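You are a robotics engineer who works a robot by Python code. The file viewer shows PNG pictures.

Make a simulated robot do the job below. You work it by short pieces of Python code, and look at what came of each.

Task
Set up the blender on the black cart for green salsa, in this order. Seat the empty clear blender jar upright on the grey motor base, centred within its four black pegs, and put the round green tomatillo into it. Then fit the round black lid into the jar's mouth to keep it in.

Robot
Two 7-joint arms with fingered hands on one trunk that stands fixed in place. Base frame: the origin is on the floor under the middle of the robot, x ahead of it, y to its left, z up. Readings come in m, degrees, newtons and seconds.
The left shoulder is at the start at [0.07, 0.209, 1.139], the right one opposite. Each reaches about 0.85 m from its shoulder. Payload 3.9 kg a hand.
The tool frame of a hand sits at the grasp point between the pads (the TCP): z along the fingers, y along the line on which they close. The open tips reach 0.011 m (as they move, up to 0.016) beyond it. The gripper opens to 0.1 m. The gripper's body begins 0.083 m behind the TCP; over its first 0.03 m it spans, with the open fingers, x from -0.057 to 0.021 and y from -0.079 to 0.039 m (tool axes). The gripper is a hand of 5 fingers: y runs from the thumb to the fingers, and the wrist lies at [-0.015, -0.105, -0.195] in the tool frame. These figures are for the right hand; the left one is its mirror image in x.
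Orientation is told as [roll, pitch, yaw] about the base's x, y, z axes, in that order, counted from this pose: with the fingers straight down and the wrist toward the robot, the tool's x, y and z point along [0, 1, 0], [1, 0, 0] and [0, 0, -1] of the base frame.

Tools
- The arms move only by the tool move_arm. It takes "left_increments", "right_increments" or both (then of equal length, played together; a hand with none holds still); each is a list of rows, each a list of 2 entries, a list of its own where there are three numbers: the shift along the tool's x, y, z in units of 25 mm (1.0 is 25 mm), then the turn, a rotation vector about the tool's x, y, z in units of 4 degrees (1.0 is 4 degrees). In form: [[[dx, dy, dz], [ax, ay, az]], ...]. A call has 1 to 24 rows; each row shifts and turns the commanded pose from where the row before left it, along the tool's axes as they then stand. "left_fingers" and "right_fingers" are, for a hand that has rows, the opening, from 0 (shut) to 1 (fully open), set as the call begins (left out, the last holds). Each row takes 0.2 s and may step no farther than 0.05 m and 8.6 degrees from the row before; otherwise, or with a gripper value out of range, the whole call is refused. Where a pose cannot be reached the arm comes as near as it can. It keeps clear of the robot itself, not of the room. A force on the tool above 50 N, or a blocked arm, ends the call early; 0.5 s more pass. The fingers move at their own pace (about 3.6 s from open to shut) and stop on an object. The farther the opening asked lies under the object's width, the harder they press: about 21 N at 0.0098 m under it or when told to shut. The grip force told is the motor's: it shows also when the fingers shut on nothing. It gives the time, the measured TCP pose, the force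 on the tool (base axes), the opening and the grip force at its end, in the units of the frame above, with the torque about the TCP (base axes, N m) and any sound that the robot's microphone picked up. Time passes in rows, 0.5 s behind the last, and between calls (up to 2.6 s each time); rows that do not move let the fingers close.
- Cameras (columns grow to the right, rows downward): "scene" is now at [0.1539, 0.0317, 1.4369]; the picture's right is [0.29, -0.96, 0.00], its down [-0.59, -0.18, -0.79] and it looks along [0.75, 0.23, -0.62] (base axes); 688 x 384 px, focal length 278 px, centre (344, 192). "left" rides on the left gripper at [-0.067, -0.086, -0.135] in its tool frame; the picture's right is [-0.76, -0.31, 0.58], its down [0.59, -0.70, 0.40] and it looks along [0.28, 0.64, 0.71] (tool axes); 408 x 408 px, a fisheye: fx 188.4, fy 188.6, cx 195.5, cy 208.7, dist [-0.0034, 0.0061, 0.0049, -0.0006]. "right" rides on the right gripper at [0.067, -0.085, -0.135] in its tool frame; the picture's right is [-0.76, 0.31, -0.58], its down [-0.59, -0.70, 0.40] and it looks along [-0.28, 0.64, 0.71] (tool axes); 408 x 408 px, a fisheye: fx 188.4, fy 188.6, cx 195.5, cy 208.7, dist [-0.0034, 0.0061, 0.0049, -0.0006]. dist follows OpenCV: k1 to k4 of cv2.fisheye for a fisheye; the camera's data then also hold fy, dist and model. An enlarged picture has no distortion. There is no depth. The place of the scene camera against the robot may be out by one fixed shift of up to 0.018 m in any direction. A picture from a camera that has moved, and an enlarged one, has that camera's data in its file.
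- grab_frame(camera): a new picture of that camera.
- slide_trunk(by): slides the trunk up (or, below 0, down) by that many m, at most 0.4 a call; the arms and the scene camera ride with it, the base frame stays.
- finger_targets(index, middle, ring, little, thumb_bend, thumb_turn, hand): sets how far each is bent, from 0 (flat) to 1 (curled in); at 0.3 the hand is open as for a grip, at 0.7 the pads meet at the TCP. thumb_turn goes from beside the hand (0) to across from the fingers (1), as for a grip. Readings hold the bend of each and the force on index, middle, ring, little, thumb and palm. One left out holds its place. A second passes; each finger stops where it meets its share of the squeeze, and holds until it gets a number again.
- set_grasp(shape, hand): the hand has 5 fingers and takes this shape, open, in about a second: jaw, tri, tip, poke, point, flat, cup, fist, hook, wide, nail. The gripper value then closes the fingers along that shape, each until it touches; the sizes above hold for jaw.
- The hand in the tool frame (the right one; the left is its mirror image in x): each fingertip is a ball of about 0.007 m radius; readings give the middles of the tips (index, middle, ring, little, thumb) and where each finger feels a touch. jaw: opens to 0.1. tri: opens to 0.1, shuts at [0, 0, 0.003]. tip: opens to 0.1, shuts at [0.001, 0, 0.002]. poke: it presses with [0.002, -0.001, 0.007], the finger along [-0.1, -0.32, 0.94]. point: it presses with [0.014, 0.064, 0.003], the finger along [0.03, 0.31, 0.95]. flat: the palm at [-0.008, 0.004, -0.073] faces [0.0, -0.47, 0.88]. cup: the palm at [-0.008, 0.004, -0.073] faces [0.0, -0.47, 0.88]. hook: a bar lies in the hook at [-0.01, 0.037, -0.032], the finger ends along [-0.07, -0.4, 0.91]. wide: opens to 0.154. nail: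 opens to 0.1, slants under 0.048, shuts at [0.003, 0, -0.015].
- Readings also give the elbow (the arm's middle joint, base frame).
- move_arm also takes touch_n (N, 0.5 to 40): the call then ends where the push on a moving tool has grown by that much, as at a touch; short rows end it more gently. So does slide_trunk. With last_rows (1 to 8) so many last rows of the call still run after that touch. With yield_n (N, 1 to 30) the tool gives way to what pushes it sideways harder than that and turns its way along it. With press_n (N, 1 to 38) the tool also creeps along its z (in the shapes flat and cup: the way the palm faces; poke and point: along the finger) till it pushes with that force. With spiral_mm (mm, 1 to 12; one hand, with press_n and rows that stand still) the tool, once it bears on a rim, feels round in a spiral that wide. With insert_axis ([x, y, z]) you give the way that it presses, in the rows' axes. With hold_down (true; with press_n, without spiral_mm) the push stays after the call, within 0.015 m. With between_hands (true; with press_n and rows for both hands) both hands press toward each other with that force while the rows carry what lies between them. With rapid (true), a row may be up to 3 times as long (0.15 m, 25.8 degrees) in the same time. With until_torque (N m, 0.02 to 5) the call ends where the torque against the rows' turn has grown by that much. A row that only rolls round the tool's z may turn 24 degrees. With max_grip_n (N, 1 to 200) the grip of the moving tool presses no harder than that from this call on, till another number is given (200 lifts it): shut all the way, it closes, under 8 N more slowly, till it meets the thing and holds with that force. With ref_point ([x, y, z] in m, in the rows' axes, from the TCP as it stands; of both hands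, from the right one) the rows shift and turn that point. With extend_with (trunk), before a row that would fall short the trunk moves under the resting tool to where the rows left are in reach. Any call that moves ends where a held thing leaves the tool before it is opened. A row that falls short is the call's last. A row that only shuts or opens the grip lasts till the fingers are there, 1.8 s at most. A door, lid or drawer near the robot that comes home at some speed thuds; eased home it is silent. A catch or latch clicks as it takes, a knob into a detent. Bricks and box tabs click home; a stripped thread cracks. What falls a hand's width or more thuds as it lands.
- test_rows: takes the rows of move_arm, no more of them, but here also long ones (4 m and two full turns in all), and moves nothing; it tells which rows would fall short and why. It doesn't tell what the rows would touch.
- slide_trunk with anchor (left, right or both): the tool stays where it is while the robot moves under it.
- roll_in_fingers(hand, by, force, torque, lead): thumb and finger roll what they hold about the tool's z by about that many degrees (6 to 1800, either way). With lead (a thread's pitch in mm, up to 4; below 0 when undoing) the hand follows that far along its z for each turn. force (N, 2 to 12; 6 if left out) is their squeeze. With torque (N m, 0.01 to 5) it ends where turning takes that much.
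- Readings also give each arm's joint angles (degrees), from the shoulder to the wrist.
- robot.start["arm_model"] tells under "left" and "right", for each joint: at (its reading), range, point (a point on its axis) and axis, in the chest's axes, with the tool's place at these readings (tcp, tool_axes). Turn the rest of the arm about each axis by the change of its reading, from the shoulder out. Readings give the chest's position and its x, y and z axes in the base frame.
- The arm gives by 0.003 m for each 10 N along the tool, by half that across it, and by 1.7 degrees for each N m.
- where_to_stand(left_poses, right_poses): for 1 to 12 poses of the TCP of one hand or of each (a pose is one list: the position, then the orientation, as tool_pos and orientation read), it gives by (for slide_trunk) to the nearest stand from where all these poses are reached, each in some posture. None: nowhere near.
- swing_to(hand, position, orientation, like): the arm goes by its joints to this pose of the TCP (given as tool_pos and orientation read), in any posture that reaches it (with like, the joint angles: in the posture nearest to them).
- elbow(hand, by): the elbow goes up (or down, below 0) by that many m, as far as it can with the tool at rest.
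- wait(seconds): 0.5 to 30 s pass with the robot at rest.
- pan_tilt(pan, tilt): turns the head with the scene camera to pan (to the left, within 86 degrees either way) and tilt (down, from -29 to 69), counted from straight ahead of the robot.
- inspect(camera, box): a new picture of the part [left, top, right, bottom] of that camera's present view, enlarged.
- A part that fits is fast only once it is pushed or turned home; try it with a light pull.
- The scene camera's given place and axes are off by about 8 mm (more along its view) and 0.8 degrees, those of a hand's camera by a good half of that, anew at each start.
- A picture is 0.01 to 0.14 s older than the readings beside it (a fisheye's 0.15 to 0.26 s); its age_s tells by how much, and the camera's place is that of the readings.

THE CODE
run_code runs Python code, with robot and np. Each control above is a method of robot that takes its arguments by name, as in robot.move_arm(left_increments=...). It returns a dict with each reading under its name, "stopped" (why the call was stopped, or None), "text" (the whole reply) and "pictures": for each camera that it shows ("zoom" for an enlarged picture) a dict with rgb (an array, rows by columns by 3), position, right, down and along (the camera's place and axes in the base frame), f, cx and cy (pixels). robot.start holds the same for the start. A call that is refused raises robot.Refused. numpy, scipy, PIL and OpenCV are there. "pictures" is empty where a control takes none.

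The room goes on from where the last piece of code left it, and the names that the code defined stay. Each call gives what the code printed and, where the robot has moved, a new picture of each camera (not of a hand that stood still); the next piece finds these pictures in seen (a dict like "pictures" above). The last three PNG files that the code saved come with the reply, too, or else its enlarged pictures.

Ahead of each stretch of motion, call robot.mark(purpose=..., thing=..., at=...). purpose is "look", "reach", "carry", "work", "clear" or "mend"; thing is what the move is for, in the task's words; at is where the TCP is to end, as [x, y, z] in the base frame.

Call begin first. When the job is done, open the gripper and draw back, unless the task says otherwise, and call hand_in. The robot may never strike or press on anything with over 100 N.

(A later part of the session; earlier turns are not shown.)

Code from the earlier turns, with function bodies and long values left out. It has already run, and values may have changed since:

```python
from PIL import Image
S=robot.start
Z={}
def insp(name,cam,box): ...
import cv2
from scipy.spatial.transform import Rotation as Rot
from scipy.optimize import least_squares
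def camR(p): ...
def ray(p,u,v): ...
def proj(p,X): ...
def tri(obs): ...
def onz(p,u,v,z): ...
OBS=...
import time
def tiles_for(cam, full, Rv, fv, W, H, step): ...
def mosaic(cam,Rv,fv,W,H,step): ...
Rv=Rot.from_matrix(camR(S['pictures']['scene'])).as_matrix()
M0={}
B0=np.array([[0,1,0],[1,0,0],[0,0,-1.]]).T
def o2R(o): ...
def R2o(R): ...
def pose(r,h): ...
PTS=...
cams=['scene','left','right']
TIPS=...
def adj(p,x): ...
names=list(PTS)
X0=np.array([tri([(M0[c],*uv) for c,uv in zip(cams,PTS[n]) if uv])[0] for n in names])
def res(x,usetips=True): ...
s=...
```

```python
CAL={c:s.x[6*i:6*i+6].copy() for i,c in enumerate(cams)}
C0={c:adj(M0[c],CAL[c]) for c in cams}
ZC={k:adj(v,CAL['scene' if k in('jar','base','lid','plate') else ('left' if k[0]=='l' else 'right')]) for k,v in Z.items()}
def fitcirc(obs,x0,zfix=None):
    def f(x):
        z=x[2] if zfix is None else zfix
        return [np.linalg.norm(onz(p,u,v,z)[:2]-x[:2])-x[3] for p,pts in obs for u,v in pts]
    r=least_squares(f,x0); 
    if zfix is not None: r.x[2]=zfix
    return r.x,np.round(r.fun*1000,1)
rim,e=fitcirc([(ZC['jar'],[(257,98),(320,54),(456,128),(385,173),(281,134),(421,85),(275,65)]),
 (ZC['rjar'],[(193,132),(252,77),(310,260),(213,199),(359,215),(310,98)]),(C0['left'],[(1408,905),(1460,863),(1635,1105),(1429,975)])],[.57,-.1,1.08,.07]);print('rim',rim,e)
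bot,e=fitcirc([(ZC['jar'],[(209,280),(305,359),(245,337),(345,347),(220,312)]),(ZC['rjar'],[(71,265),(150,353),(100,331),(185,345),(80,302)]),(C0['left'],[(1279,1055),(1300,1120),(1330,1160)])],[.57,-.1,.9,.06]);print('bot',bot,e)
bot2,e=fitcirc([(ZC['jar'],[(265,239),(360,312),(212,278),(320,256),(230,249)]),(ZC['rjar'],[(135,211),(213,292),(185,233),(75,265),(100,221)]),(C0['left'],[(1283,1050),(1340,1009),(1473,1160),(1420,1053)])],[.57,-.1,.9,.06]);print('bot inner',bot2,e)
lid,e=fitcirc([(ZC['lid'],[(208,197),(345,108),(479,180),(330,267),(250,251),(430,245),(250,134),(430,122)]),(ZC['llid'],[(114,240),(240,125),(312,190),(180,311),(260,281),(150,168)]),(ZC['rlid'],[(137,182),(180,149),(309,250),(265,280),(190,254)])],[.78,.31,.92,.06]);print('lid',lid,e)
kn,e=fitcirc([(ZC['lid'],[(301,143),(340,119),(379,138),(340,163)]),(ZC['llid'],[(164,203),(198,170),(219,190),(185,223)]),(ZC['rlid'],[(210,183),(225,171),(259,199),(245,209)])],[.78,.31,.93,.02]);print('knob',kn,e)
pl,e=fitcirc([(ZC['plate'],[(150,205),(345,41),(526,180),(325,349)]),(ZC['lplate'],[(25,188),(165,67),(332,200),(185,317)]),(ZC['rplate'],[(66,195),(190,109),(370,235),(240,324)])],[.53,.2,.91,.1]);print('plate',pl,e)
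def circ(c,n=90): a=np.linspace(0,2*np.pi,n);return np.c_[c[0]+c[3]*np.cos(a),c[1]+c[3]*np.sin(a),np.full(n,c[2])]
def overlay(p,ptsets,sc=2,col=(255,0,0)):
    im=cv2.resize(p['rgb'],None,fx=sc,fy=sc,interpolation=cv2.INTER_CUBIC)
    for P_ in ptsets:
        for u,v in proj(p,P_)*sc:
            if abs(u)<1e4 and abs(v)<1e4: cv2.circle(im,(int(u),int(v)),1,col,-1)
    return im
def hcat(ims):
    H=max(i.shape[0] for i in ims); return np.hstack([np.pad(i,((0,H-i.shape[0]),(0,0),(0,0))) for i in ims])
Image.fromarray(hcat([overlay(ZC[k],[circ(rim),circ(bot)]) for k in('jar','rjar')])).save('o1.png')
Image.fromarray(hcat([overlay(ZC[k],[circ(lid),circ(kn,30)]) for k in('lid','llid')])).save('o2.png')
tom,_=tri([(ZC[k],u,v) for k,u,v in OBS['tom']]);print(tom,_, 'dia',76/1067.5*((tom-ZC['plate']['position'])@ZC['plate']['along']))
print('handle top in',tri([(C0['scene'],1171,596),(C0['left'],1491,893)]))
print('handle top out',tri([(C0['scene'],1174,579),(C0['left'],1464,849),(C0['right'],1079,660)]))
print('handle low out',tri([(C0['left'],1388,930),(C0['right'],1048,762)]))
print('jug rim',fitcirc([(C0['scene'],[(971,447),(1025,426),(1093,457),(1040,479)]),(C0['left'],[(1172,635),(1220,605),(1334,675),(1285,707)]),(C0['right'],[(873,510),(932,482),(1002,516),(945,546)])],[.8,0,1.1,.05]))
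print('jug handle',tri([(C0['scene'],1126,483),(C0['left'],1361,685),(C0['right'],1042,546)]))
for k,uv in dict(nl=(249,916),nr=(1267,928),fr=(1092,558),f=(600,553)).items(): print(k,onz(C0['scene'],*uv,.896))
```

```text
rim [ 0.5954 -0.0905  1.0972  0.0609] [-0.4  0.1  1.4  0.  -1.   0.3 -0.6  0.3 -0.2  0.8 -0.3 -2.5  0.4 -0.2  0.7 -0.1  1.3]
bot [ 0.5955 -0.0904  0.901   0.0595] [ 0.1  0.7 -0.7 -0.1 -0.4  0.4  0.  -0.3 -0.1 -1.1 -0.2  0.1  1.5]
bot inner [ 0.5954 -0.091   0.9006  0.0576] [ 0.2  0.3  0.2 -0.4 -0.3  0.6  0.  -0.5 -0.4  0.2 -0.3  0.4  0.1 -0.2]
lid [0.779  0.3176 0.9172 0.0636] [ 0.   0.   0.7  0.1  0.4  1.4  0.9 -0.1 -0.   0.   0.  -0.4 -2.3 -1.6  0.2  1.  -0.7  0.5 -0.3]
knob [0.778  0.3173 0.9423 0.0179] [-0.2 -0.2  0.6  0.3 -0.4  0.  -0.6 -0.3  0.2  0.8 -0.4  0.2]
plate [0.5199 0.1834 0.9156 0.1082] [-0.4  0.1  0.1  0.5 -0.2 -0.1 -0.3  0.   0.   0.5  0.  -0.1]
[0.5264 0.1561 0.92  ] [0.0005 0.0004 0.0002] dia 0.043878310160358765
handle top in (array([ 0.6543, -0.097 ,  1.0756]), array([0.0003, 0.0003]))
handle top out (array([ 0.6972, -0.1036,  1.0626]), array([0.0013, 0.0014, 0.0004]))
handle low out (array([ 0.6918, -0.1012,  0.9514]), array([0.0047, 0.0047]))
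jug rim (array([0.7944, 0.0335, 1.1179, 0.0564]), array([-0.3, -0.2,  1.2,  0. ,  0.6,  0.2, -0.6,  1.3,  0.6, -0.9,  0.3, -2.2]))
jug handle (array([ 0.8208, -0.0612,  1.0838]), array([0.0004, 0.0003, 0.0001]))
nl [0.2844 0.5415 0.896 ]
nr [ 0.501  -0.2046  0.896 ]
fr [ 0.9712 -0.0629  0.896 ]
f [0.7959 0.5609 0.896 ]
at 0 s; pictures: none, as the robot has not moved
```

View /workdir/runs/start0/o1.png

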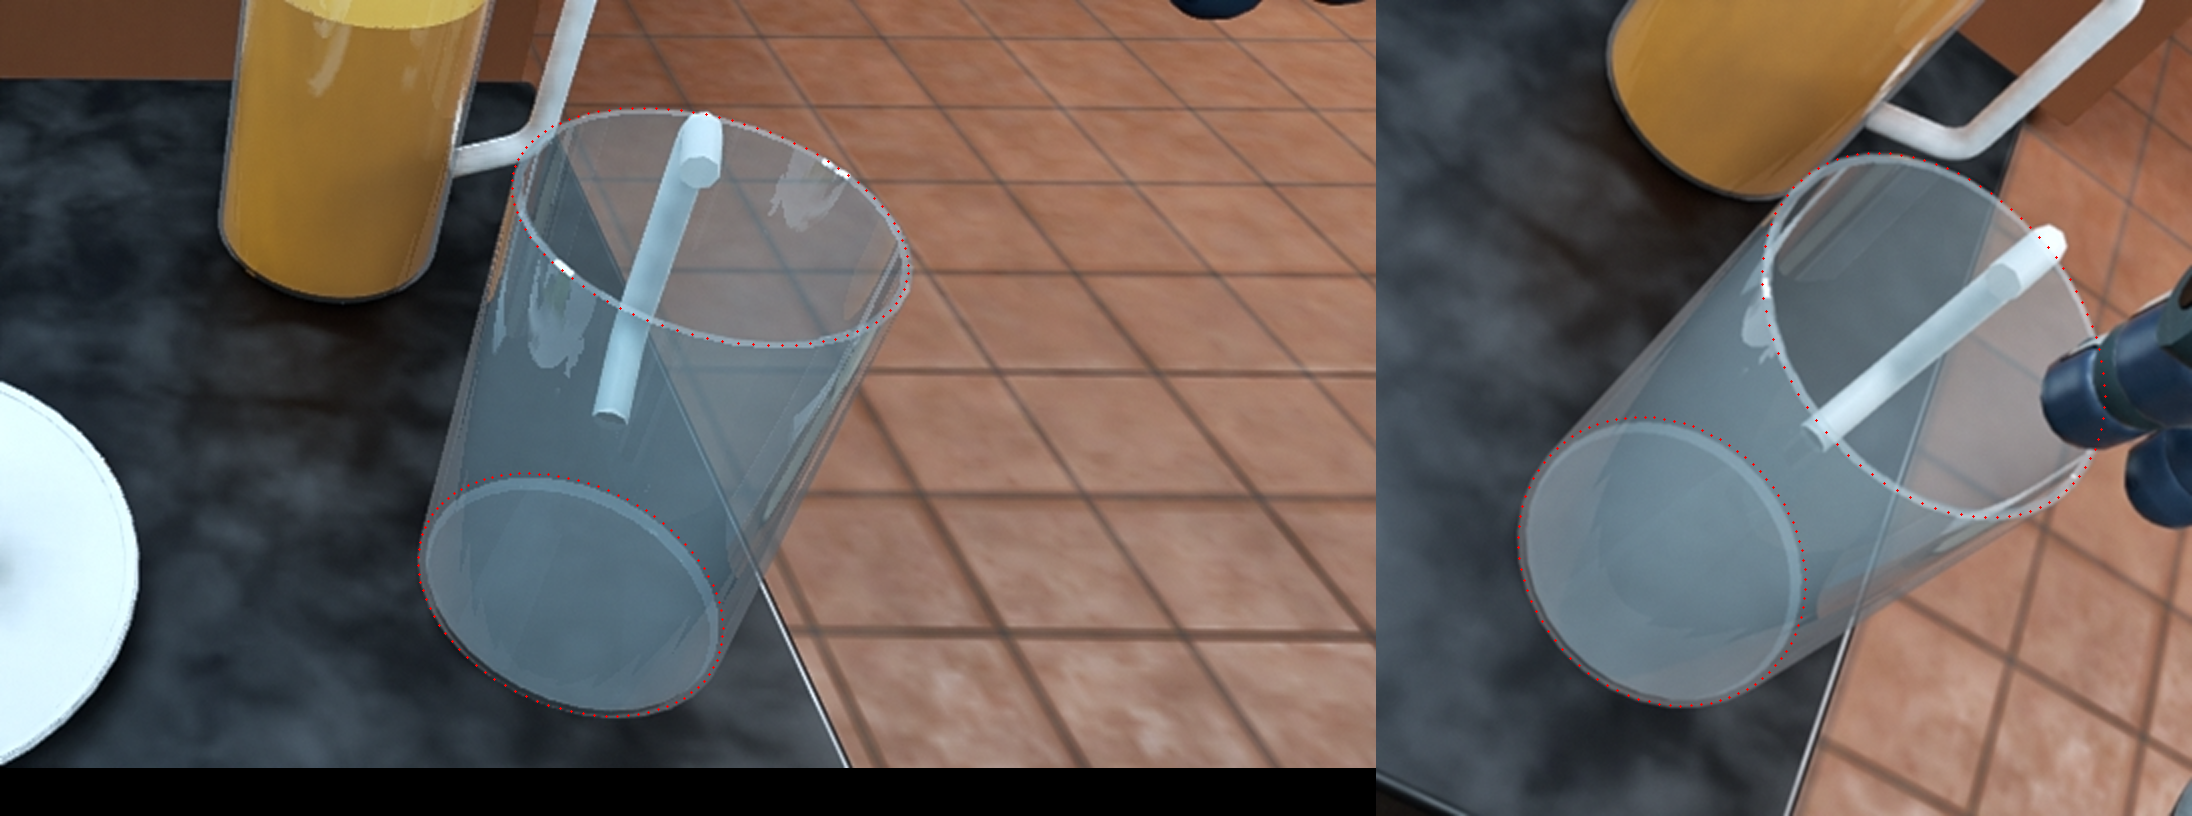

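View /workdir/runs/start0/o2.png

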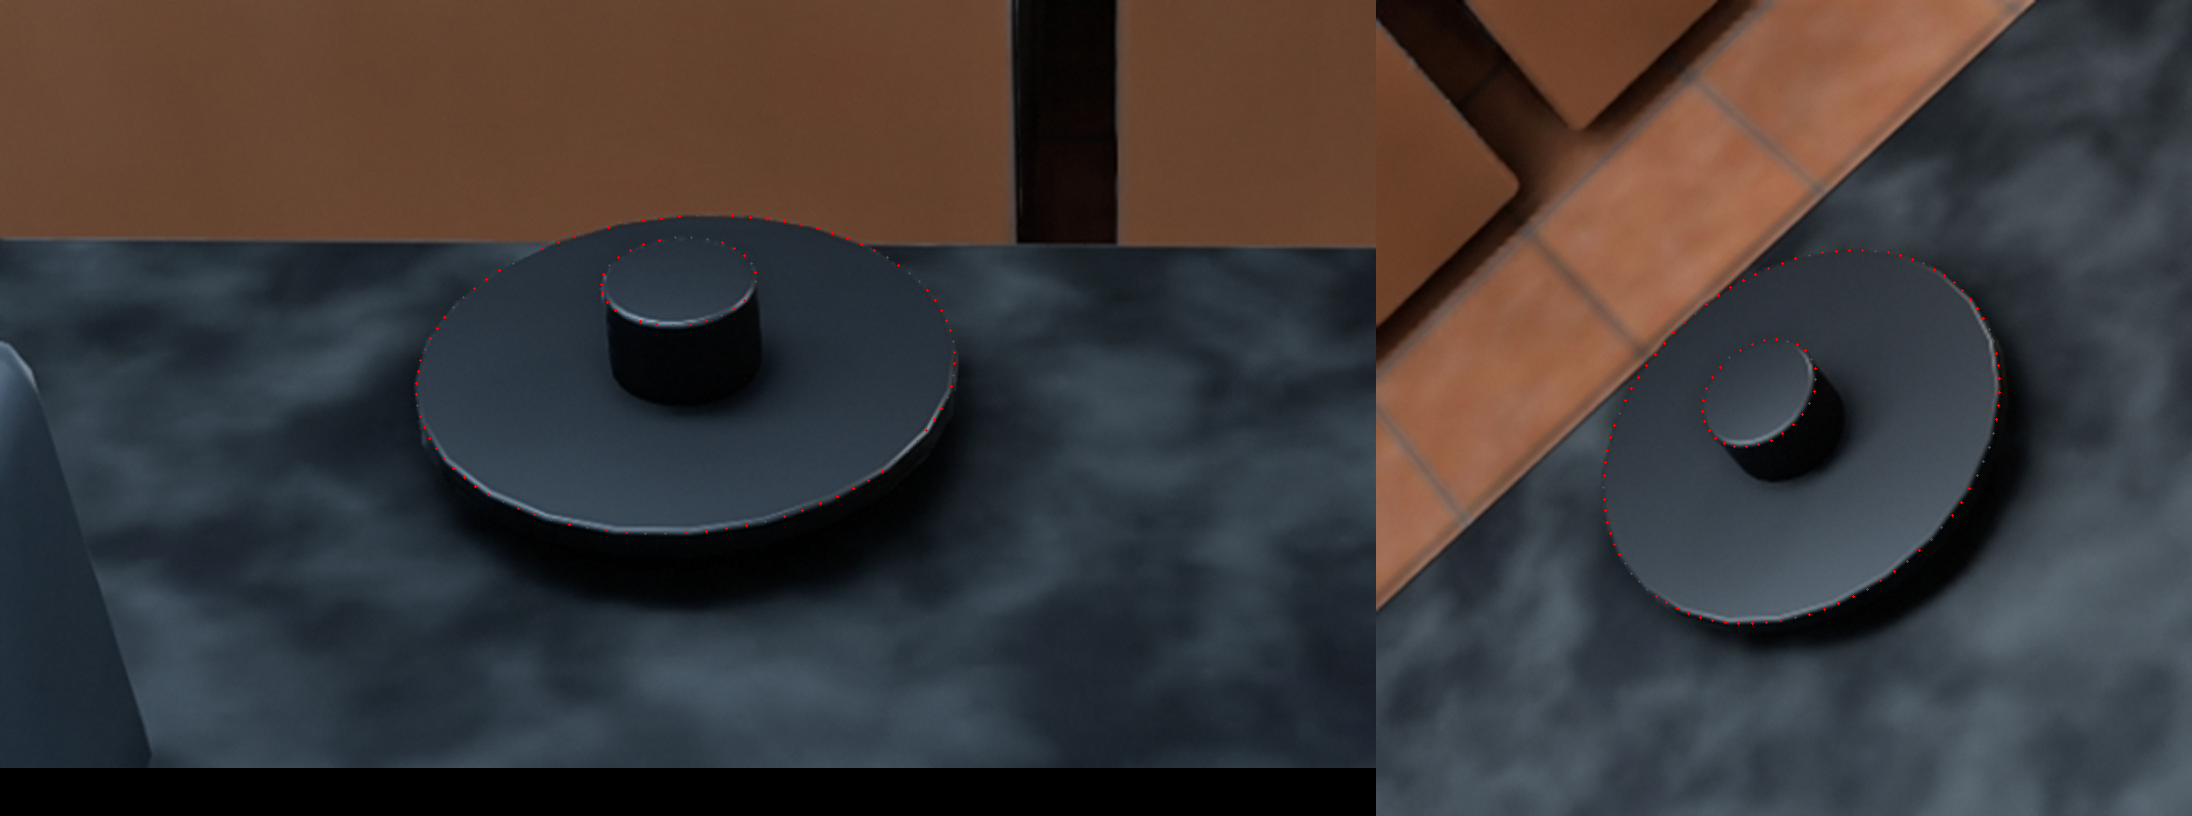

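```python
def totool(r,h,X): P,R=pose(r,h); return (X-P)@R
for n,h,a,b in [('idxPIP','right',(1405,407),(1153,632)),('idxMCP','right',(1520,275),(1240,510)),('midPIP','right',(1545,395),(1327,630)),('idxPIP','left',(456,156),(712,575)),('thIP','left',(279,254),(478,1093)),('thMCP','left',(241,132),(400,905))]:
    X,e=tri([(C0['scene'],*a),(C0[h],*b)]);print(n,h,totool(S,h,X),e)
def Rside(hd,pitch=0):
    a=np.radians(hd); z=np.array([np.cos(a),np.sin(a),0]); x=np.array([0,0,1.]); return np.array([x,np.cross(z,x),z]).T
JAR=np.array([0.5954,-0.0905]); BASE=np.array([0.5014,0.4296])
for hd in(30,40,50): print(hd,R2o(Rside(hd)),robot.where_to_stand(right_poses=[[*JAR,1.03,*R2o(Rside(hd))]])['text'])
for hd in(50,60,70,80,90): print(hd,robot.where_to_stand(right_poses=[[*BASE,1.17,*R2o(Rside(hd))],[*BASE,1.21,*R2o(Rside(hd))]])['text'])
for o in([0,0,10],[0,-10,10],[0,0,-20],[0,0,30]): print(o,robot.where_to_stand(left_poses=[[.7785,.3175,.93,*o],[*BASE,1.30,*o]])['text'])
p=insp('pegs','scene',[150,178,250,226]);ZC['pegs']=adj(p,CAL['scene'])
p=insp('lpegs','left',[205,218,245,258]);ZC['lpegs']=adj(p,CAL['left'])
```

```text
idxPIP right [ 0.0149  0.0437 -0.0365] [0.0003 0.0003]
idxMCP right [ 0.0129  0.0307 -0.0755] [0.0005 0.0005]
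midPIP right [-0.0191  0.0427 -0.0419] [0. 0.]
idxPIP left [-0.0165  0.0417 -0.0367] [0.0002 0.0002]
thIP left [-0.0092 -0.0606 -0.0194] [0.0001 0.0001]
thMCP left [-0.0052 -0.0504 -0.0522] [0.0004 0.0004]
30 [ 90.   0. -60.] by: 0.0
40 [ 90.   0. -50.] by: 0.0
50 [ 90.   0. -40.] by: 0.0
50 by: None
60 by: None
70 by: None
80 by: 0.0
90 by: 0.0
[0, 0, 10] by: None
[0, -10, 10] by: 0.0
[0, 0, -20] by: None
[0, 0, 30] by: None
pegs {'position': [0.1539, 0.0317, 1.4369], 'right': [0.2917, -0.9565, 0.0], 'down': [-0.5907, -0.1801, -0.7866], 'along': [0.7524, 0.2294, -0.6175], 'f': 1912.5, 'cx': 1334.7, 'cy': 123.2, 'age_s': 0.097, 'rgb': (384, 688, 3)}
lpegs {'position': [0.3294, 0.2091, 1.4824], 'right': [-0.1738, -0.7982, -0.5769], 'down': [-0.7937, 0.4603, -0.3978], 'along': [0.583, 0.3887, -0.7134], 'f': 1522.0, 'cx': -44.0, 'cy': -42.5, 'age_s': 0.236, 'rgb': (408, 408, 3)}
at 0 s; pictures: scene, pegs.png, lpegs.png
```

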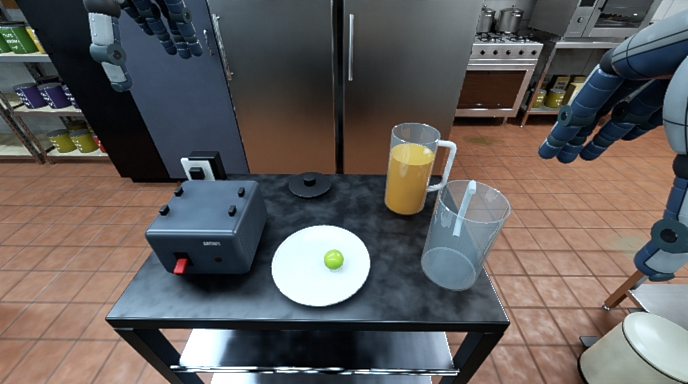

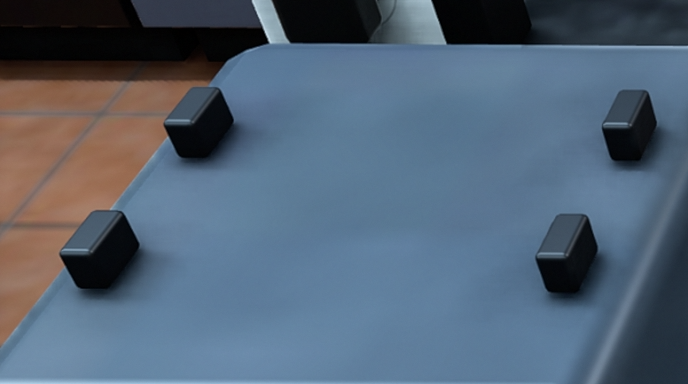

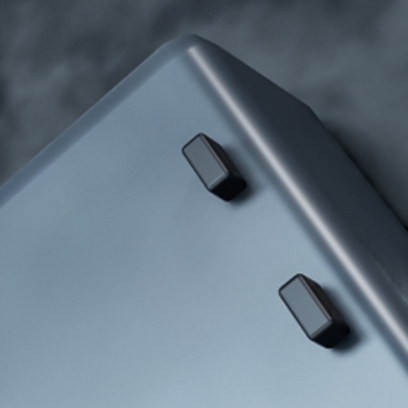

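```python
zt=1.0505
pg={'FL':[(163,125),(193,125),(223,87),(194,87)],'NL':[(59,254),(92,254),(125,210),(92,210)],'FR':[(601,127),(630,127),(649,90),(619,90)],'NR':[(535,258),(567,258),(588,214),(556,214)]}
PG={k:np.array([onz(ZC['pegs'],*uv,zt) for uv in v]) for k,v in pg.items()}
BASE=np.mean([v.mean(0) for v in PG.values()],0)[:2];print(BASE)
a=np.radians(16.3);Rb=np.array([[np.cos(a),-np.sin(a)],[np.sin(a),np.cos(a)]])
for k,v in PG.items(): print(k,((v[:,:2]-BASE)@Rb).round(4).tolist(),np.linalg.norm(v[:,:2]-BASE,axis=1).min())
for z in(1.03,1.034,1.038): print(z,(onz(ZC['pegs'],562,293,z)[:2]-BASE)@Rb)
AM=S['arm_model']
def fk(h,q,chest=np.array([0,0,1.139])):
    m=AM[h];R=np.eye(3);t=np.zeros(3);pts=[]
    for i in range(7):
        p=np.array(m['point'][i]);ax=np.array(m['axis'][i]);ax=ax/np.linalg.norm(ax)
        pts.append(R@p+t+chest)
        Ri=Rot.from_rotvec(ax*np.radians(q[i]-m['at'][i])).as_matrix()
        t=t+R@(p-Ri@p);R=R@Ri
    return R@np.array(m['tcp'])+t+chest,R@np.array(m['tool_axes']).T,np.array(pts)
def ik(h,P,R,q0,w=1e-4,chest=np.array([0,0,1.139])):
    lo,hi=np.array(AM[h]['range']).T
    def f(q):
        p,r,_=fk(h,q,chest);return np.r_[p-P,.2*Rot.from_matrix(r@R.T).as_rotvec(),w*np.radians(q-q0)]
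    r=least_squares(f,np.clip(q0,lo+1,hi-1),bounds=(lo,hi));return r.x,np.linalg.norm(r.fun[:6])
for h in('left','right'):
    p,r,pts=fk(h,S[h+'_joint angles']);print(h,(pts-p)@r)
from scipy.spatial.transform import Slerp,RotationSpline
from scipy.interpolate import CubicSpline,PchipInterpolator
def rows_from(P0,R0,poses):
    rows=[]
    for P,R in poses:
        rows.append([(R0.T@(P-P0)/.025).tolist(),(np.degrees(Rot.from_matrix(R0.T@R).as_rotvec())/4).tolist()]);P0,R0=P,R
    return rows
def path(keys,n=None,vs=.035,ws=7.,ease=True):
    Ps=np.array([k[0] for k in keys],float);Rs=Rot.from_matrix(np.array([k[1] for k in keys]))
    d=[max(np.linalg.norm(Ps[i+1]-Ps[i])/vs,np.degrees((Rs[i].inv()*Rs[i+1]).magnitude())/ws,1e-3) for i in range(len(keys)-1)]
    t=np.r_[0,np.cumsum(d)]
    if n is None: n=int(np.ceil(t[-1]))+(2 if ease else 0)
    w=np.ones(n)
    if ease and n>=5: w[0]=w[-1]=.35;w[1]=w[-2]=.72
    u=np.clip(np.cumsum(w)/w.sum()*t[-1],0,t[-1])
    return list(zip(PchipInterpolator(t,Ps)(u),Slerp(t,Rs)(u).as_matrix()))
def test(h,P0,R0,poses):
    r=robot.test_rows(**{h+'_increments':rows_from(P0,R0,poses)});print(r['text']);return r
P0,R0=pose(S,'right')
def V(*a): return np.array(a,float)
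for hd in(40,50):
  Rg=Rside(hd);G=V(*JAR,1.03)
  ps=[(G-.11*Rg[:,2],Rg),(G,Rg),(G+V(0,0,.1),Rg),(V(.55,.15,1.21),Rside(70)),(V(*BASE,1.21),Rside(88)),(V(*BASE,1.17),Rside(88))]
  r=test('right',P0,R0,ps)
print(r.keys())
```

```text
[0.5006 0.43  ]
FL [[0.0204, 0.0731], [0.0205, 0.0638], [0.0402, 0.0637], [0.0402, 0.073]] 0.06697619816587415
NL [[-0.0397, 0.0733], [-0.0396, 0.0638], [-0.0202, 0.0642], [-0.0203, 0.074]] 0.06734025275280923
FR [[0.0205, -0.0641], [0.0206, -0.0731], [0.0397, -0.0734], [0.0396, -0.0638]] 0.0672596423599365
NR [[-0.0402, -0.0642], [-0.0401, -0.0734], [-0.0208, -0.0732], [-0.0209, -0.0638]] 0.06715276711715766
1.03 [-0.0329 -0.0644]
1.034 [-0.0372 -0.0668]
1.038 [-0.0414 -0.0692]
left [[-0.0923 -0.352   0.2078]
 [-0.0241 -0.3402  0.2079]
 [ 0.0475 -0.3085  0.1713]
 [ 0.1982 -0.2238  0.0633]
 [ 0.1553 -0.1778 -0.0292]
 [ 0.0151 -0.1052 -0.195 ]
 [ 0.0151 -0.0721 -0.151 ]]
right [[ 0.0098 -0.2837  0.1617]
 [-0.0584 -0.2956  0.1616]
 [-0.124  -0.2965  0.1052]
 [-0.2609 -0.2826 -0.0452]
 [-0.1927 -0.2221 -0.11  ]
 [-0.015  -0.1052 -0.195 ]
 [-0.015  -0.0721 -0.151 ]]
right hand would fall short: row 1, 2, 3 (row 1: joint 4 at its end (1 is at the shoulder); short by 0.188 m and 61.0 degrees; another posture of the arm reaches the last pose; with extend_with the robot looks for a place from which the rows are in reach)
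right fingertips at the last pose, as now bent (base frame): [[0.557, 0.428, 1.178], [0.559, 0.432, 1.161], [0.559, 0.428, 1.144], [0.554, 0.407, 1.129], [0.444, 0.435, 1.172]]
right hand would fall short: row 1, 2, 3, 5 (row 1: joint 4 at its end (1 is at the shoulder); short by 0.171 m and 52.0 degrees; another posture of the arm reaches the last pose; with extend_with the robot looks for a place from which the rows are in reach)
right fingertips at the last pose, as now bent (base frame): [[0.557, 0.428, 1.178], [0.559, 0.432, 1.161], [0.559, 0.428, 1.144], [0.554, 0.407, 1.129], [0.444, 0.435, 1.172]]
dict_keys(['stopped', 'text', 'right hand would fall short', 'right fingertips at the last pose, as now bent (base frame)', 'pictures'])
at 0 s; pictures: scene
```

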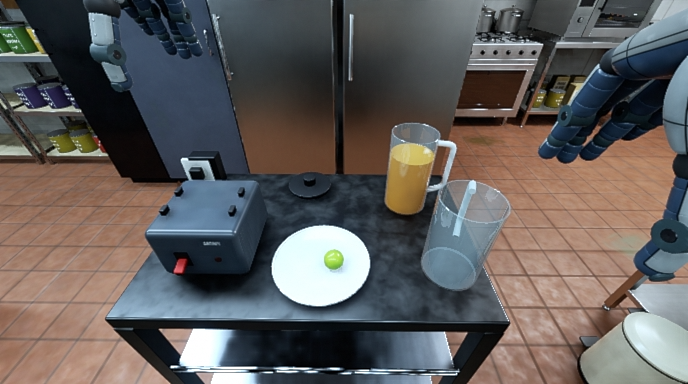

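```python
rng=np.random.default_rng(0)
def sols(h,P,R,n=40):
    lo,hi=np.array(AM[h]['range']).T;out=[]
    for i in range(n):
        q,e=ik(h,P,R,lo+(hi-lo)*rng.random(7),w=1e-5)
        if e<1e-3: out.append((q,fk(h,q)[2][3]))
    out.sort(key=lambda t:(np.sign(t[0][5]),t[1][2]));return out
for nm,P,R in[('pre',V(*JAR,1.03)-.11*Rside(30)[:,2],Rside(45)),('g',V(*JAR,1.03),Rside(45)),('pl',V(*BASE,1.17),Rside(88))]:
    print(nm)
    for q,e in sols('right',P,R,24): print(q.round(),e.round(2))
```

```text
pre
g
[ 132.   24.   20.  126. -164.  -89.  -92.] [ 0.29 -0.32  1.3 ]
[ 139.   -4.    9.  126. -152.  -92.  -66.] [ 0.28 -0.19  1.34]
[ 38.  56. 122. 126. -43.  61. -21.] [ 0.19 -0.43  1.01]
[ 61.  61.  98. 126. -44.  67. -11.] [ 0.22 -0.45  1.06]
[ 67.  61.  92. 126. -44.  69.  -9.] [ 0.22 -0.45  1.07]
[ 73.  61.  86. 126. -44.  70.  -7.] [ 0.23 -0.45  1.09]
[113.  49.  42. 126. -43.  81.  13.] [ 0.27 -0.41  1.2 ]
[ -66.  132. -139.  126.  -43.   81.   13.] [ 0.27 -0.41  1.2 ]
[ -59.  138. -147.  126.  -41.   84.   20.] [ 0.28 -0.39  1.23]
[123.  39.  31. 126. -41.  85.  22.] [ 0.28 -0.38  1.25]
[126.  35.  28. 126. -40.  86.  25.] [ 0.28 -0.36  1.26]
[138.   1.  10. 126. -28.  92.  55.] [ 0.28 -0.21  1.33]
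pl
[ 112.  -20.   72.   69. -164.  -39. -143.] [ 0.32 -0.08  1.23]
[ 89. -17.  94.  69.  -8.  41. -17.] [ 0.34 -0.09  1.13]
[ 89. -17.  94.  69.  -8.  41. -16.] [ 0.34 -0.09  1.14]
[ 92. -17.  90.  69.  -8.  41. -12.] [ 0.34 -0.1   1.15]
[103. -18.  80.  69.  -6.  40.   4.] [ 0.33 -0.09  1.2 ]
[108. -19.  76.  69.  -5.  40.  11.] [ 0.32 -0.09  1.21]
[111. -20.  73.  69.  -4.  39.  16.] [ 0.32 -0.08  1.22]
[112. -20.  72.  69.  -4.  39.  18.] [ 0.32 -0.08  1.23]
[115. -21.  69.  69.  -4.  39.  23.] [ 0.31 -0.08  1.24]
[117. -22.  67.  69.  -4.  39.  25.] [ 0.31 -0.08  1.24]
[119. -23.  65.  69.  -3.  39.  28.] [ 0.3  -0.07  1.25]
at 0 s; pictures: none, as the robot has not moved
```

```python
robot.mark(purpose='reach',thing='empty clear blender jar',at=[0.593,-0.094,1.025])
r=robot.set_grasp(shape='wide',hand='right');print(r['text']);last=r
p=insp('w1','scene',[500,0,688,300]);ZC['w1']=adj(p,CAL['scene'])
p=insp('w2','right',[140,130,340,330]);ZC['w2']=adj(p,CAL['right'])
```

```text
t: 0.9
left_tool_pos: [0.4013, 0.2909, 1.3464]
left_orientation: [0.0, -0.1, 9.9]
left_wrist_force: [0.3, 0.8, 0.3]
left_wrist_torque: [-0.02, 0.0, 0.02]
left_grip_width: 0.0996
left_finger_force: 0.0
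left_shape: jaw
left_bend: [0.3, 0.3, 0.3, 0.3, 0.3, 0.98]
left_finger forces: [0.0, 0.1, 0.0, 0.0, 0.0, 0.0]
left_fingertips: [[-0.0057, 0.0548, -0.0001], [0.0109, 0.0569, 0.0049], [0.0281, 0.0573, 0.0004], [0.0431, 0.0526, -0.021], [0.0005, -0.0584, 0.0032]]
left_joint angles: [152.4, 61.4, 88.0, 94.8, 39.0, 148.2, 161.3]
left_elbow: [0.1471, 0.4477, 1.287]
right_tool_pos: [0.3504, -0.101, 1.2996]
right_orientation: [0.0, 0.0, 9.9]
right_wrist_force: [0.2, -0.3, 0.3]
right_wrist_torque: [0.01, 0.0, -0.01]
right_grip_width: 0.1535
right_finger_force: 0.0
right_shape: wide
right_bend: [0.12, 0.14, 0.12, 0.0, 0.0, 1.0]
right_finger forces: [0.1, 0.0, 0.0, 0.1, 0.1, 0.0]
right_fingertips: [[0.0057, 0.0809, -0.0188], [-0.0104, 0.0839, -0.0167], [-0.0276, 0.0813, -0.0165], [-0.0453, 0.0724, -0.0377], [0.0004, -0.0839, -0.0121]]
right_joint angles: [169.6, 48.6, 71.5, 110.6, -21.2, -108.6, 85.6]
right_elbow: [0.1189, -0.4069, 1.3451]
trunk travel left (down, up): [-0.781, 0.059]
chest position: [0.0004, 0.0005, 1.1398]
chest axes: [[1.0, 0.0, 0.0], [0.0, 1.0, 0.0], [0.0, 0.0, 1.0]]
head pan, tilt: [17.0, 38.1]
w1 {'position': [0.1539, 0.0316, 1.4369], 'right': [0.2917, -0.9565, 0.0], 'down': [-0.5906, -0.1801, -0.7866], 'along': [0.7524, 0.2294, -0.6175], 'f': 355.8, 'cx': 247.7, 'cy': 245.8, 'age_s': 0.099, 'rgb': (384, 688, 3)}
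w2 {'position': [0.2558, -0.051, 1.4352], 'right': [0.4312, -0.6954, 0.5749], 'down': [-0.5936, -0.6986, -0.3997], 'along': [0.6796, -0.1689, -0.7139], 'f': 262.4, 'cx': 96.0, 'cy': 148.6, 'age_s': 0.233, 'rgb': (408, 408, 3)}
at 1 s; pictures: scene, right, w1.png, w2.png
```

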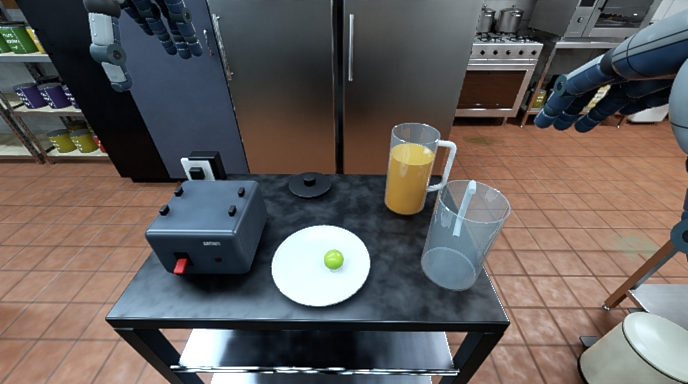

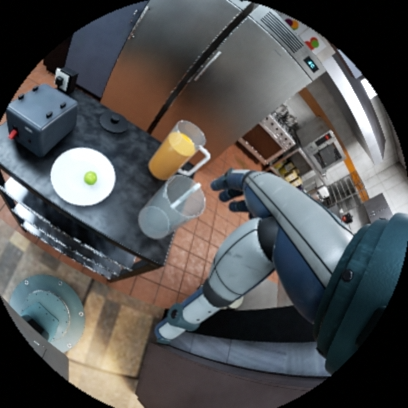

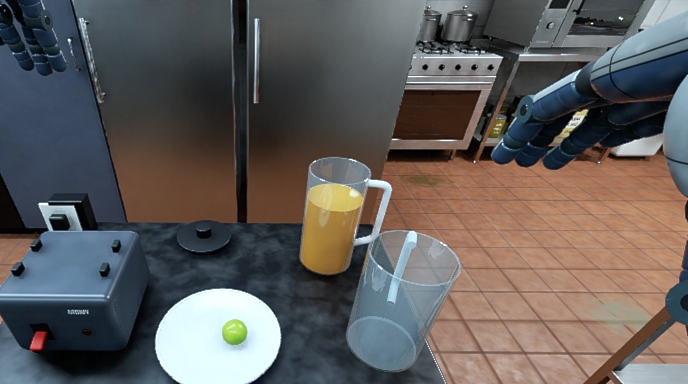

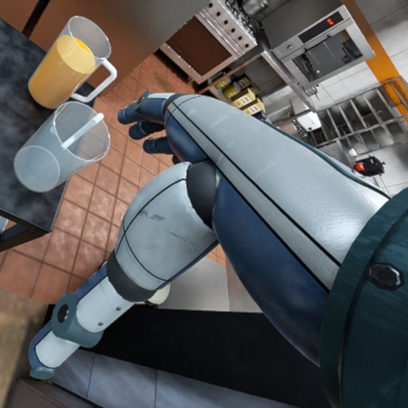

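```python
HP=np.array([[0.0057,0.0809,-0.0188],[-0.0104,0.0839,-0.0167],[-0.0276,0.0813,-0.0165],[-0.0453,0.0724,-0.0377],[0.0004,-0.0839,-0.0121],[0,-.06,-.055],[.013,.031,-.075],[-.048,.025,-.08],[.067,-.085,-.135],[-.015,-.072,-.151]])
def djar(X,c=JAR,z0=.896):
    dr=np.linalg.norm(X[:,:2]-c,axis=1)-.061;dz=np.maximum(X[:,2]-z0-.201,z0-X[:,2])
    return np.where((dr>0)&(dz>0),np.hypot(dr,dz),np.maximum(dr,dz))
q0=np.array(last['right_joint angles'])
HD=56;Rg=Rside(HD);G=V(*JAR,1.025)
PRE=G-.10*Rg[:,2]+V(0,0,.03)
for seed in([61,61,98,126,-44,67,-11],[90,58,70,130,-44,75,0],[113,49,42,126,-43,81,13]):
    q1,e=ik('right',PRE,Rg,np.array(seed,float));print(q1.round(),e)
    for u in np.linspace(0,1,11):
        p,R,pts=fk('right',q0+(q1-q0)*u);print('  ',p.round(3),R2o(R).round(),pts[3].round(2),djar(p+HP@R.T).min().round(3))
P0,R0=pose(last,'right')
r=test('right',P0,R0,path([(P0,R0),(PRE,Rg)]))
```

```text
[ 61.  89.  99. 135. -48.  36.  18.] 1.2432563982291468e-07
   [ 0.351 -0.101  1.301] [ 0. -0. 10.] [ 0.12 -0.41  1.35] 0.242
   [ 0.366 -0.065  1.266] [13.  4. 18.] [ 0.15 -0.42  1.32] 0.192
   [ 0.379 -0.034  1.242] [27.  4. 24.] [ 0.17 -0.43  1.29] 0.163
   [ 0.394 -0.012  1.227] [41.  2. 26.] [ 0.19 -0.45  1.26] 0.141
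   [ 0.414 -0.001  1.217] [54. -1. 25.] [ 0.19 -0.46  1.22] 0.119
   [ 0.439 -0.002  1.206] [66. -4. 21.] [ 0.19 -0.47  1.19] 0.095
   [ 0.468 -0.016  1.191] [76. -6. 13.] [ 0.18 -0.48  1.17] 0.067
   [ 0.496 -0.042  1.168] [84. -6.  3.] [ 0.16 -0.48  1.15] 0.038
   [ 0.521 -0.078  1.137] [89. -4. -9.] [ 0.14 -0.49  1.13] 0.001
   [ 0.536 -0.123  1.098] [ 91.  -2. -21.] [ 0.12 -0.49  1.13] 0.017
   [ 0.539 -0.173  1.055] [ 90.  -0. -34.] [ 0.1  -0.5   1.13] 0.079
[ 90.  89.  70. 135. -48.  37.  18.] 1.1497144329586584e-07
   [ 0.351 -0.101  1.301] [ 0. -0. 10.] [ 0.12 -0.41  1.35] 0.242
   [ 0.369 -0.072  1.268] [13.  3. 16.] [ 0.14 -0.42  1.32] 0.192
   [ 0.386 -0.047  1.243] [26.  4. 21.] [ 0.16 -0.43  1.3 ] 0.159
   [ 0.403 -0.027  1.225] [38.  2. 23.] [ 0.17 -0.45  1.27] 0.135
   [ 0.424 -0.016  1.211] [50. -0. 22.] [ 0.18 -0.46  1.24] 0.109
   [ 0.448 -0.016  1.197] [61. -3. 18.] [ 0.18 -0.47  1.21] 0.084
   [ 0.474 -0.026  1.181] [71. -5. 11.] [ 0.17 -0.48  1.19] 0.06
   [ 0.5   -0.048  1.16 ] [79. -6.  2.] [ 0.16 -0.48  1.17] 0.033
   [ 0.522 -0.081  1.131] [86. -5. -9.] [ 0.14 -0.49  1.15] -0.002
   [ 0.536 -0.123  1.096] [ 89.  -3. -21.] [ 0.12 -0.49  1.14] 0.018
   [ 0.539 -0.173  1.055] [ 90.  -0. -34.] [ 0.1  -0.5   1.13] 0.079
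[116.  89.  44. 135. -48.  37.  19.] 1.2886570558352804e-07
   [ 0.351 -0.101  1.301] [ 0. -0. 10.] [ 0.12 -0.41  1.35] 0.242
   [ 0.372 -0.079  1.269] [12.  3. 14.] [ 0.13 -0.42  1.33] 0.194
   [ 0.392 -0.059  1.244] [24.  4. 18.] [ 0.15 -0.43  1.3 ] 0.157
   [ 0.412 -0.043  1.225] [36.  2. 19.] [ 0.16 -0.45  1.28] 0.129
   [ 0.435 -0.035  1.208] [47. -0. 18.] [ 0.16 -0.46  1.26] 0.105
   [ 0.459 -0.034  1.192] [58. -3. 15.] [ 0.16 -0.47  1.23] 0.081
   [ 0.483 -0.044  1.175] [68. -5.  8.] [ 0.16 -0.48  1.21] 0.057
   [ 0.506 -0.063  1.154] [76. -6. -0.] [ 0.15 -0.48  1.19] 0.03
   [ 0.525 -0.091  1.127] [ 83.  -6. -10.] [ 0.14 -0.49  1.16] -0.003
   [ 0.537 -0.129  1.094] [ 88.  -3. -22.] [ 0.12 -0.49  1.15] 0.025
   [ 0.539 -0.173  1.055] [ 90.  -0. -34.] [ 0.1  -0.5   1.13] 0.079
every row is in reach
right fingertips at the last pose, as now bent (base frame): [[0.597, -0.235, 1.062], [0.6, -0.233, 1.045], [0.599, -0.232, 1.028], [0.58, -0.246, 1.01], [0.464, -0.136, 1.056]]
at 1 s; pictures: scene
```

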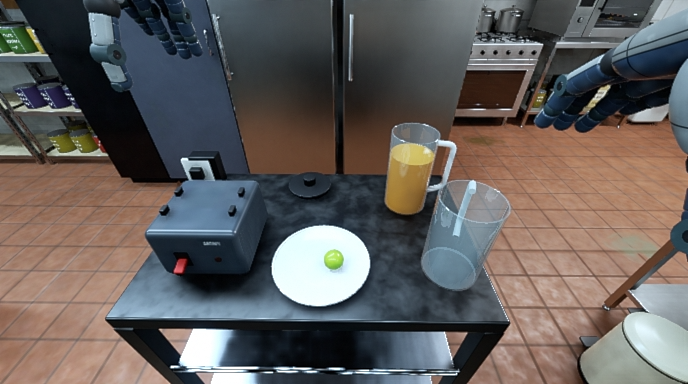

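```python
for PRE,hd in((V(.51,-.225,1.09),54),(V(.52,-.22,1.10),50),(V(.505,-.24,1.07),56)):
    Rp=Rside(hd)
    q1,e=ik('right',PRE,Rp,V(70,90,95,135,-48,36,18));print(PRE,q1.round(),e)
    print([djar(fk('right',q0+(q1-q0)*u)[0]+HP@fk('right',q0+(q1-q0)*u)[1].T).min().round(3) for u in np.linspace(.4,1,13)],fk('right',q1)[2][3])
    ps=[fk('right',q0+(q1-q0)*u)[:2] for u in np.linspace(0,1,15)[1:]]
    ps+=[(G-.06*Rg[:,2]+V(0,0,.005),Rg),(G,Rg),(G+V(0,0,.07),Rg),(V(.555,.12,1.19),Rside(70)),(V(*BASE,1.205),Rside(88)),(V(*BASE,1.16),Rside(88)),(V(*BASE,1.17)-.1*Rside(88)[:,2],Rside(88))]
    r=test('right',P0,R0,ps)
```

```text
[ 0.51  -0.225  1.09 ] [ 71. 104.  94. 140. -47.  28.  27.] 5.005438746160935e-08
[np.float64(0.117), np.float64(0.106), np.float64(0.094), np.float64(0.083), np.float64(0.072), np.float64(0.06), np.float64(0.046), np.float64(0.034), np.float64(0.035), np.float64(0.045), np.float64(0.072), np.float64(0.104), np.float64(0.125)] [ 0.0319 -0.4955  1.1548]
every row is in reach
right fingertips at the last pose, as now bent (base frame): [[0.579, 0.308, 1.177], [0.581, 0.311, 1.16], [0.579, 0.311, 1.143], [0.57, 0.289, 1.125], [0.414, 0.321, 1.171]]
[ 0.52 -0.22  1.1 ] [ 69. 101.  98. 141. -36.  35.  13.] 5.9189247441500496e-08
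[np.float64(0.141), np.float64(0.132), np.float64(0.122), np.float64(0.111), np.float64(0.099), np.float64(0.088), np.float64(0.075), np.float64(0.059), np.float64(0.047), np.float64(0.051), np.float64(0.068), np.float64(0.1), np.float64(0.109)] [ 0.0465 -0.4972  1.1523]
every row is in reach
right fingertips at the last pose, as now bent (base frame): [[0.578, 0.308, 1.177], [0.58, 0.311, 1.16], [0.578, 0.311, 1.143], [0.57, 0.289, 1.125], [0.414, 0.321, 1.171]]
[ 0.505 -0.24   1.07 ] [ 72. 106.  88. 137. -65.  24.  44.] 1.761094957684223e-07
[np.float64(0.096), np.float64(0.082), np.float64(0.069), np.float64(0.055), np.float64(0.042), np.float64(0.027), np.float64(0.021), np.float64(0.018), np.float64(0.039), np.float64(0.065), np.float64(0.093), np.float64(0.121), np.float64(0.14)] [ 0.0227 -0.4942  1.1531]
every row is in reach
right fingertips at the last pose, as now bent (base frame): [[0.579, 0.308, 1.178], [0.581, 0.311, 1.161], [0.579, 0.311, 1.144], [0.57, 0.289, 1.126], [0.414, 0.321, 1.172]]
at 1 s; pictures: scene
```

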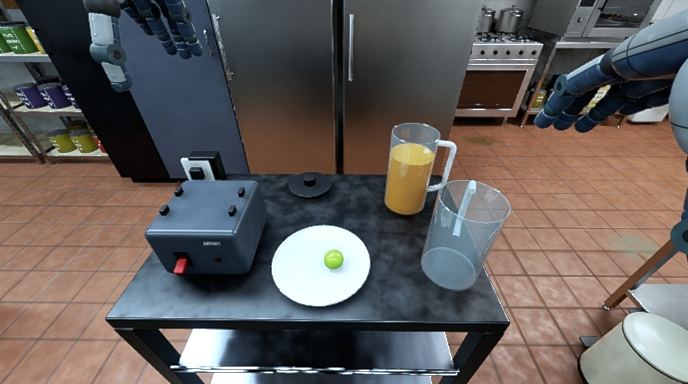

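```python
PRE=G-.105*Rg[:,2]+V(0,0,.02)
mid=Slerp([0,1],Rot.from_matrix([R0,Rg]))([.72]).as_matrix()[0]
ps=path([(P0,R0),(V(.485,-.185,1.135),mid),(PRE,Rg)],n=17)
print([djar(p+HP@R.T).min().round(3).item() for p,R in ps])
rw=np.array(rows_from(P0,R0,ps));print(np.linalg.norm(rw[:,0],axis=1)*25,np.linalg.norm(rw[:,1],axis=1)*4)
q=q0
for p,R in ps:
    q,e=ik('right',p,R,q,w=2e-3);print(q.round(),round(e,4),fk('right',q)[2][3].round(2))
r=test('right',P0,R0,ps+[(G,Rg),(G+V(0,0,.07),Rg),(V(.555,.12,1.19),Rside(70)),(V(*BASE,1.205),Rside(88)),(V(*BASE,1.16),Rside(88)),(V(*BASE,1.17)-.1*Rside(88)[:,2],Rside(88))])
```

```text
[0.237, 0.227, 0.214, 0.2, 0.187, 0.173, 0.159, 0.145, 0.132, 0.119, 0.108, 0.099, 0.092, 0.088, 0.088, 0.087, 0.083]
[ 7.6572 15.6762 21.6266 21.4925 21.3941 21.3311 21.3039 21.3139 21.3632 21.4549 21.5925 21.8021 22.9433 24.3131 25.3435 18.7034  9.1911] [2.2663 4.662  6.475  6.475  6.475  6.475  6.475  6.475  6.475  6.475  6.475  6.475  6.475  6.475  6.475  4.662  2.2663]
[ 169.   51.   71.  112.  -23. -107.   86.] 0.0 [ 0.12 -0.42  1.34]
[ 168.   56.   71.  115.  -27. -104.   87.] 0.0 [ 0.12 -0.43  1.32]
[167.  62.  70. 119. -32. -99.  88.] 0.0 [ 0.12 -0.45  1.29]
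[166.  68.  68. 123. -38. -94.  89.] 0.0 [ 0.11 -0.47  1.26]
[164.  75.  67. 126. -44. -90.  90.] 0.0 [ 0.11 -0.48  1.23]
[163.  81.  65. 130. -50. -85.  91.] 0.0 [ 0.1  -0.49  1.2 ]
[161.  87.  64. 133. -57. -79.  92.] 0.0 [ 0.1  -0.5   1.17]
[158.  93.  61. 136. -64. -73.  93.] 0.0 [ 0.09 -0.5   1.14]
[156.  98.  58. 138. -72. -67.  94.] 0.0 [ 0.08 -0.5   1.12]
[154. 103.  55. 140. -80. -60.  95.] 0.0 [ 0.07 -0.49  1.09]
[152. 107.  50. 141. -90. -52.  98.] 0.0 [ 0.06 -0.49  1.07]
[ 151.  110.   44.  142. -101.  -44.  102.] 0.0 [ 0.05 -0.49  1.06]
[ 153.  113.   34.  141. -114.  -38.  108.] 0.0 [ 0.05 -0.48  1.04]
[ 159.  120.   22.  140. -126.  -34.  112.] 0.0 [ 0.05 -0.46  1.  ]
[ 163.  130.   13.  138. -135.  -32.  112.] 0.0 [ 0.05 -0.43  0.96]
[ 165.  137.    8.  136. -141.  -29.  111.] 0.0 [ 0.04 -0.41  0.93]
[ 165.  140.    6.  134. -144.  -27.  110.] 0.0 [ 0.04 -0.4   0.92]
right hand would fall short: row 18, 19, 20, 21, 22, 23 (row 18: joint 1 at its end (1 is at the shoulder); short by 0.089 m and 0.0 degrees; another posture of the arm reaches the last pose; with extend_with the robot looks for a place from which the rows are in reach)
right fingertips at the last pose, as now bent (base frame): [[0.579, 0.308, 1.178], [0.581, 0.311, 1.161], [0.579, 0.311, 1.144], [0.57, 0.289, 1.126], [0.414, 0.321, 1.172]]
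at 1 s; pictures: scene
```

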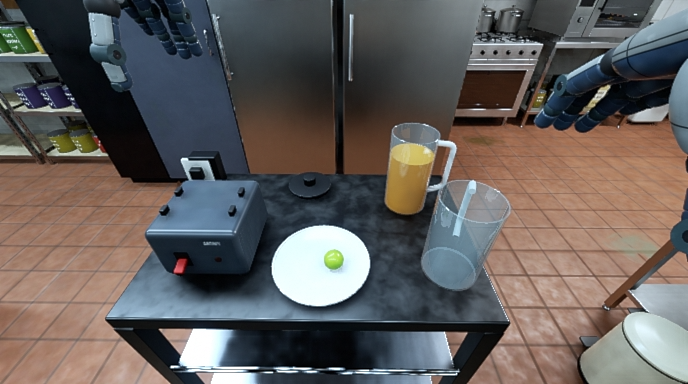

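```python
def swingcheck(PRE,Rp,seed):
    q1,e=ik('right',PRE,Rp,seed)
    c=min(djar(fk('right',q0+(q1-q0)*u)[0]+HP@fk('right',q0+(q1-q0)*u)[1].T).min() for u in np.linspace(.3,1,30))
    print(PRE,R2o(Rp).round(),q1.round(),round(e,4),'clear',round(c,3),'elbow',fk('right',q1)[2][3]);return q1
for PRE,hd in((V(.535,-.225,1.115),52),(V(.53,-.215,1.12),52),(V(.53,-.22,1.11),48),(V(.535,-.23,1.10),48)):
    for seed in (V(50,95,112,135,-40,36,18),V(70,95,95,135,-40,36,18)):
        q1=swingcheck(PRE,Rside(hd),seed)
```

```text
[ 0.535 -0.225  1.115] [ 90.   0. -38.] [ 56. 101. 114. 138. -33.  30.  18.] 0.0 clear 0.06 elbow [ 0.055  -0.497   1.1636]
[ 0.535 -0.225  1.115] [ 90.   0. -38.] [ 74. 100.  97. 138. -29.  28.  12.] 0.0 clear 0.061 elbow [ 0.0524 -0.4978  1.148 ]
[ 0.53  -0.215  1.12 ] [ 90.   0. -38.] [ 53. 101. 118. 139. -31.  32.  15.] 0.0 clear 0.063 elbow [ 0.0563 -0.4968  1.167 ]
[ 0.53  -0.215  1.12 ] [ 90.   0. -38.] [ 71. 100. 101. 139. -27.  31.   9.] 0.0 clear 0.062 elbow [ 0.0538 -0.4977  1.1509]
[ 0.53 -0.22  1.11] [ 90.   0. -42.] [ 52. 100. 117. 141. -32.  39.  11.] 0.0 clear 0.06 elbow [ 0.0596 -0.4972  1.164 ]
[ 0.53 -0.22  1.11] [ 90.   0. -42.] [ 70.  99.  99. 141. -30.  38.   7.] 0.0 clear 0.059 elbow [ 0.0567 -0.498   1.1489]
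[ 0.535 -0.23   1.1  ] [ 90.   0. -42.] [ 52. 100. 115. 139. -36.  38.  15.] 0.0 clear 0.053 elbow [ 0.0597 -0.4973  1.163 ]
[ 0.535 -0.23   1.1  ] [ 90.   0. -42.] [ 70.  99.  98. 139. -34.  36.  11.] 0.0 clear 0.052 elbow [ 0.0563 -0.498   1.1482]
at 1 s; pictures: none, as the robot has not moved
```

```python
def show(r,h):
    print('stopped:',r['stopped'])
    for l in r['text'].split('\n'):
        if not l.startswith(('left_' if h=='right' else 'right_') if h!='both' else '###') and not l.startswith(('chest axes','head','trunk')): print(l)
r=robot.swing_to(hand='right',position=[.53,-.218,1.115],orientation=[90,0,-39],like=[60,100,110,139,-30,33,13]);show(r,'right');last=r
```

```text
stopped: None
t: 4.6
right_tool_pos: [0.5297, -0.2163, 1.1148]
right_orientation: [90.1, 0.1, -38.9]
right_wrist_force: [0.2, 0.3, -0.7]
right_wrist_torque: [0.03, -0.02, -0.02]
right_grip_width: 0.1537
right_finger_force: 0.0
right_shape: wide
right_bend: [0.11, 0.13, 0.1, 0.0, 0.0, 1.0]
right_finger forces: [0.0, 0.0, 0.1, 0.0, 0.0, 0.0]
right_fingertips: [[0.0067, 0.0822, -0.0195], [-0.0111, 0.0842, -0.0161], [-0.0283, 0.0844, -0.0194], [-0.0464, 0.0763, -0.041], [-0.0001, -0.0852, -0.0139]]
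right_joint angles: [65.7, 99.8, 104.8, 139.6, -29.9, 32.3, 11.3]
right_elbow: [0.0527, -0.4972, 1.1512]
chest position: [0.0003, 0.0005, 1.1398]
at 5 s; pictures: scene, right
```

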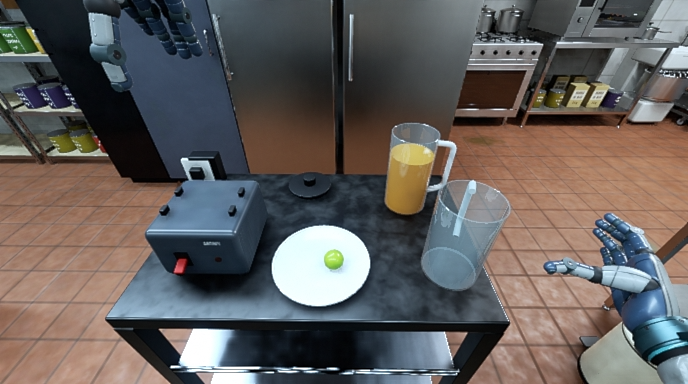

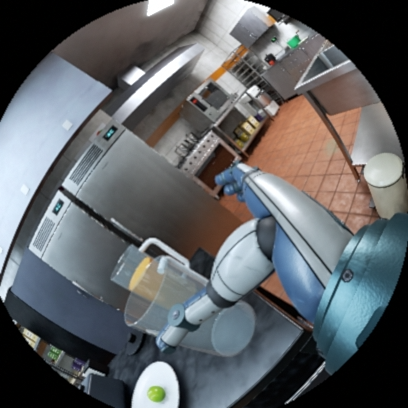

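```python
CALc={c:np.r_[camR(S['pictures'][c]).T@CAL[c][:3],camR(S['pictures'][c]).T@CAL[c][3:]] for c in cams}
def cal(p,c):
    R=camR(p);return adj(p,np.r_[R@CALc[c][:3],R@CALc[c][3:]])
def zi(name,cam,box):
    p=robot.inspect(camera=cam,box=box)['pictures']['zoom'];Z[name]=p;ZC[name]=cal(p,cam);return ZC[name]
def tips(r,h): P,R=pose(r,h);return P+np.array(r[h+'_fingertips'])@R.T
def ball(X,rad,p,n=24):
    a=np.linspace(0,2*np.pi,n);d=X-p['position'];d/=np.linalg.norm(d);u=np.cross(d,p['down']);u/=np.linalg.norm(u);v=np.cross(d,u)
    return X+rad*(np.outer(np.cos(a),u)+np.outer(np.sin(a),v))
R1=last
p=zi('h1','scene',[520,200,688,384])
Image.fromarray(overlay(p,[ball(t,.007,p) for t in tips(last,'right')],2.4)).save('a.png')
p=zi('rj1','right',[110,230,270,390])
Image.fromarray(overlay(p,[circ(rim),circ(bot),ball(tom,.022,p)],2.5)).save('b.png')
p=cal(seen['right'],'right');full1=seen['right']
Image.fromarray(overlay(p,[circ(rim),circ(bot),ball(tom,.022,p),circ(pl),circ(lid)],3)).save('c.png')
```

```text
at 5 s; pictures: a.png, b.png, c.png
```

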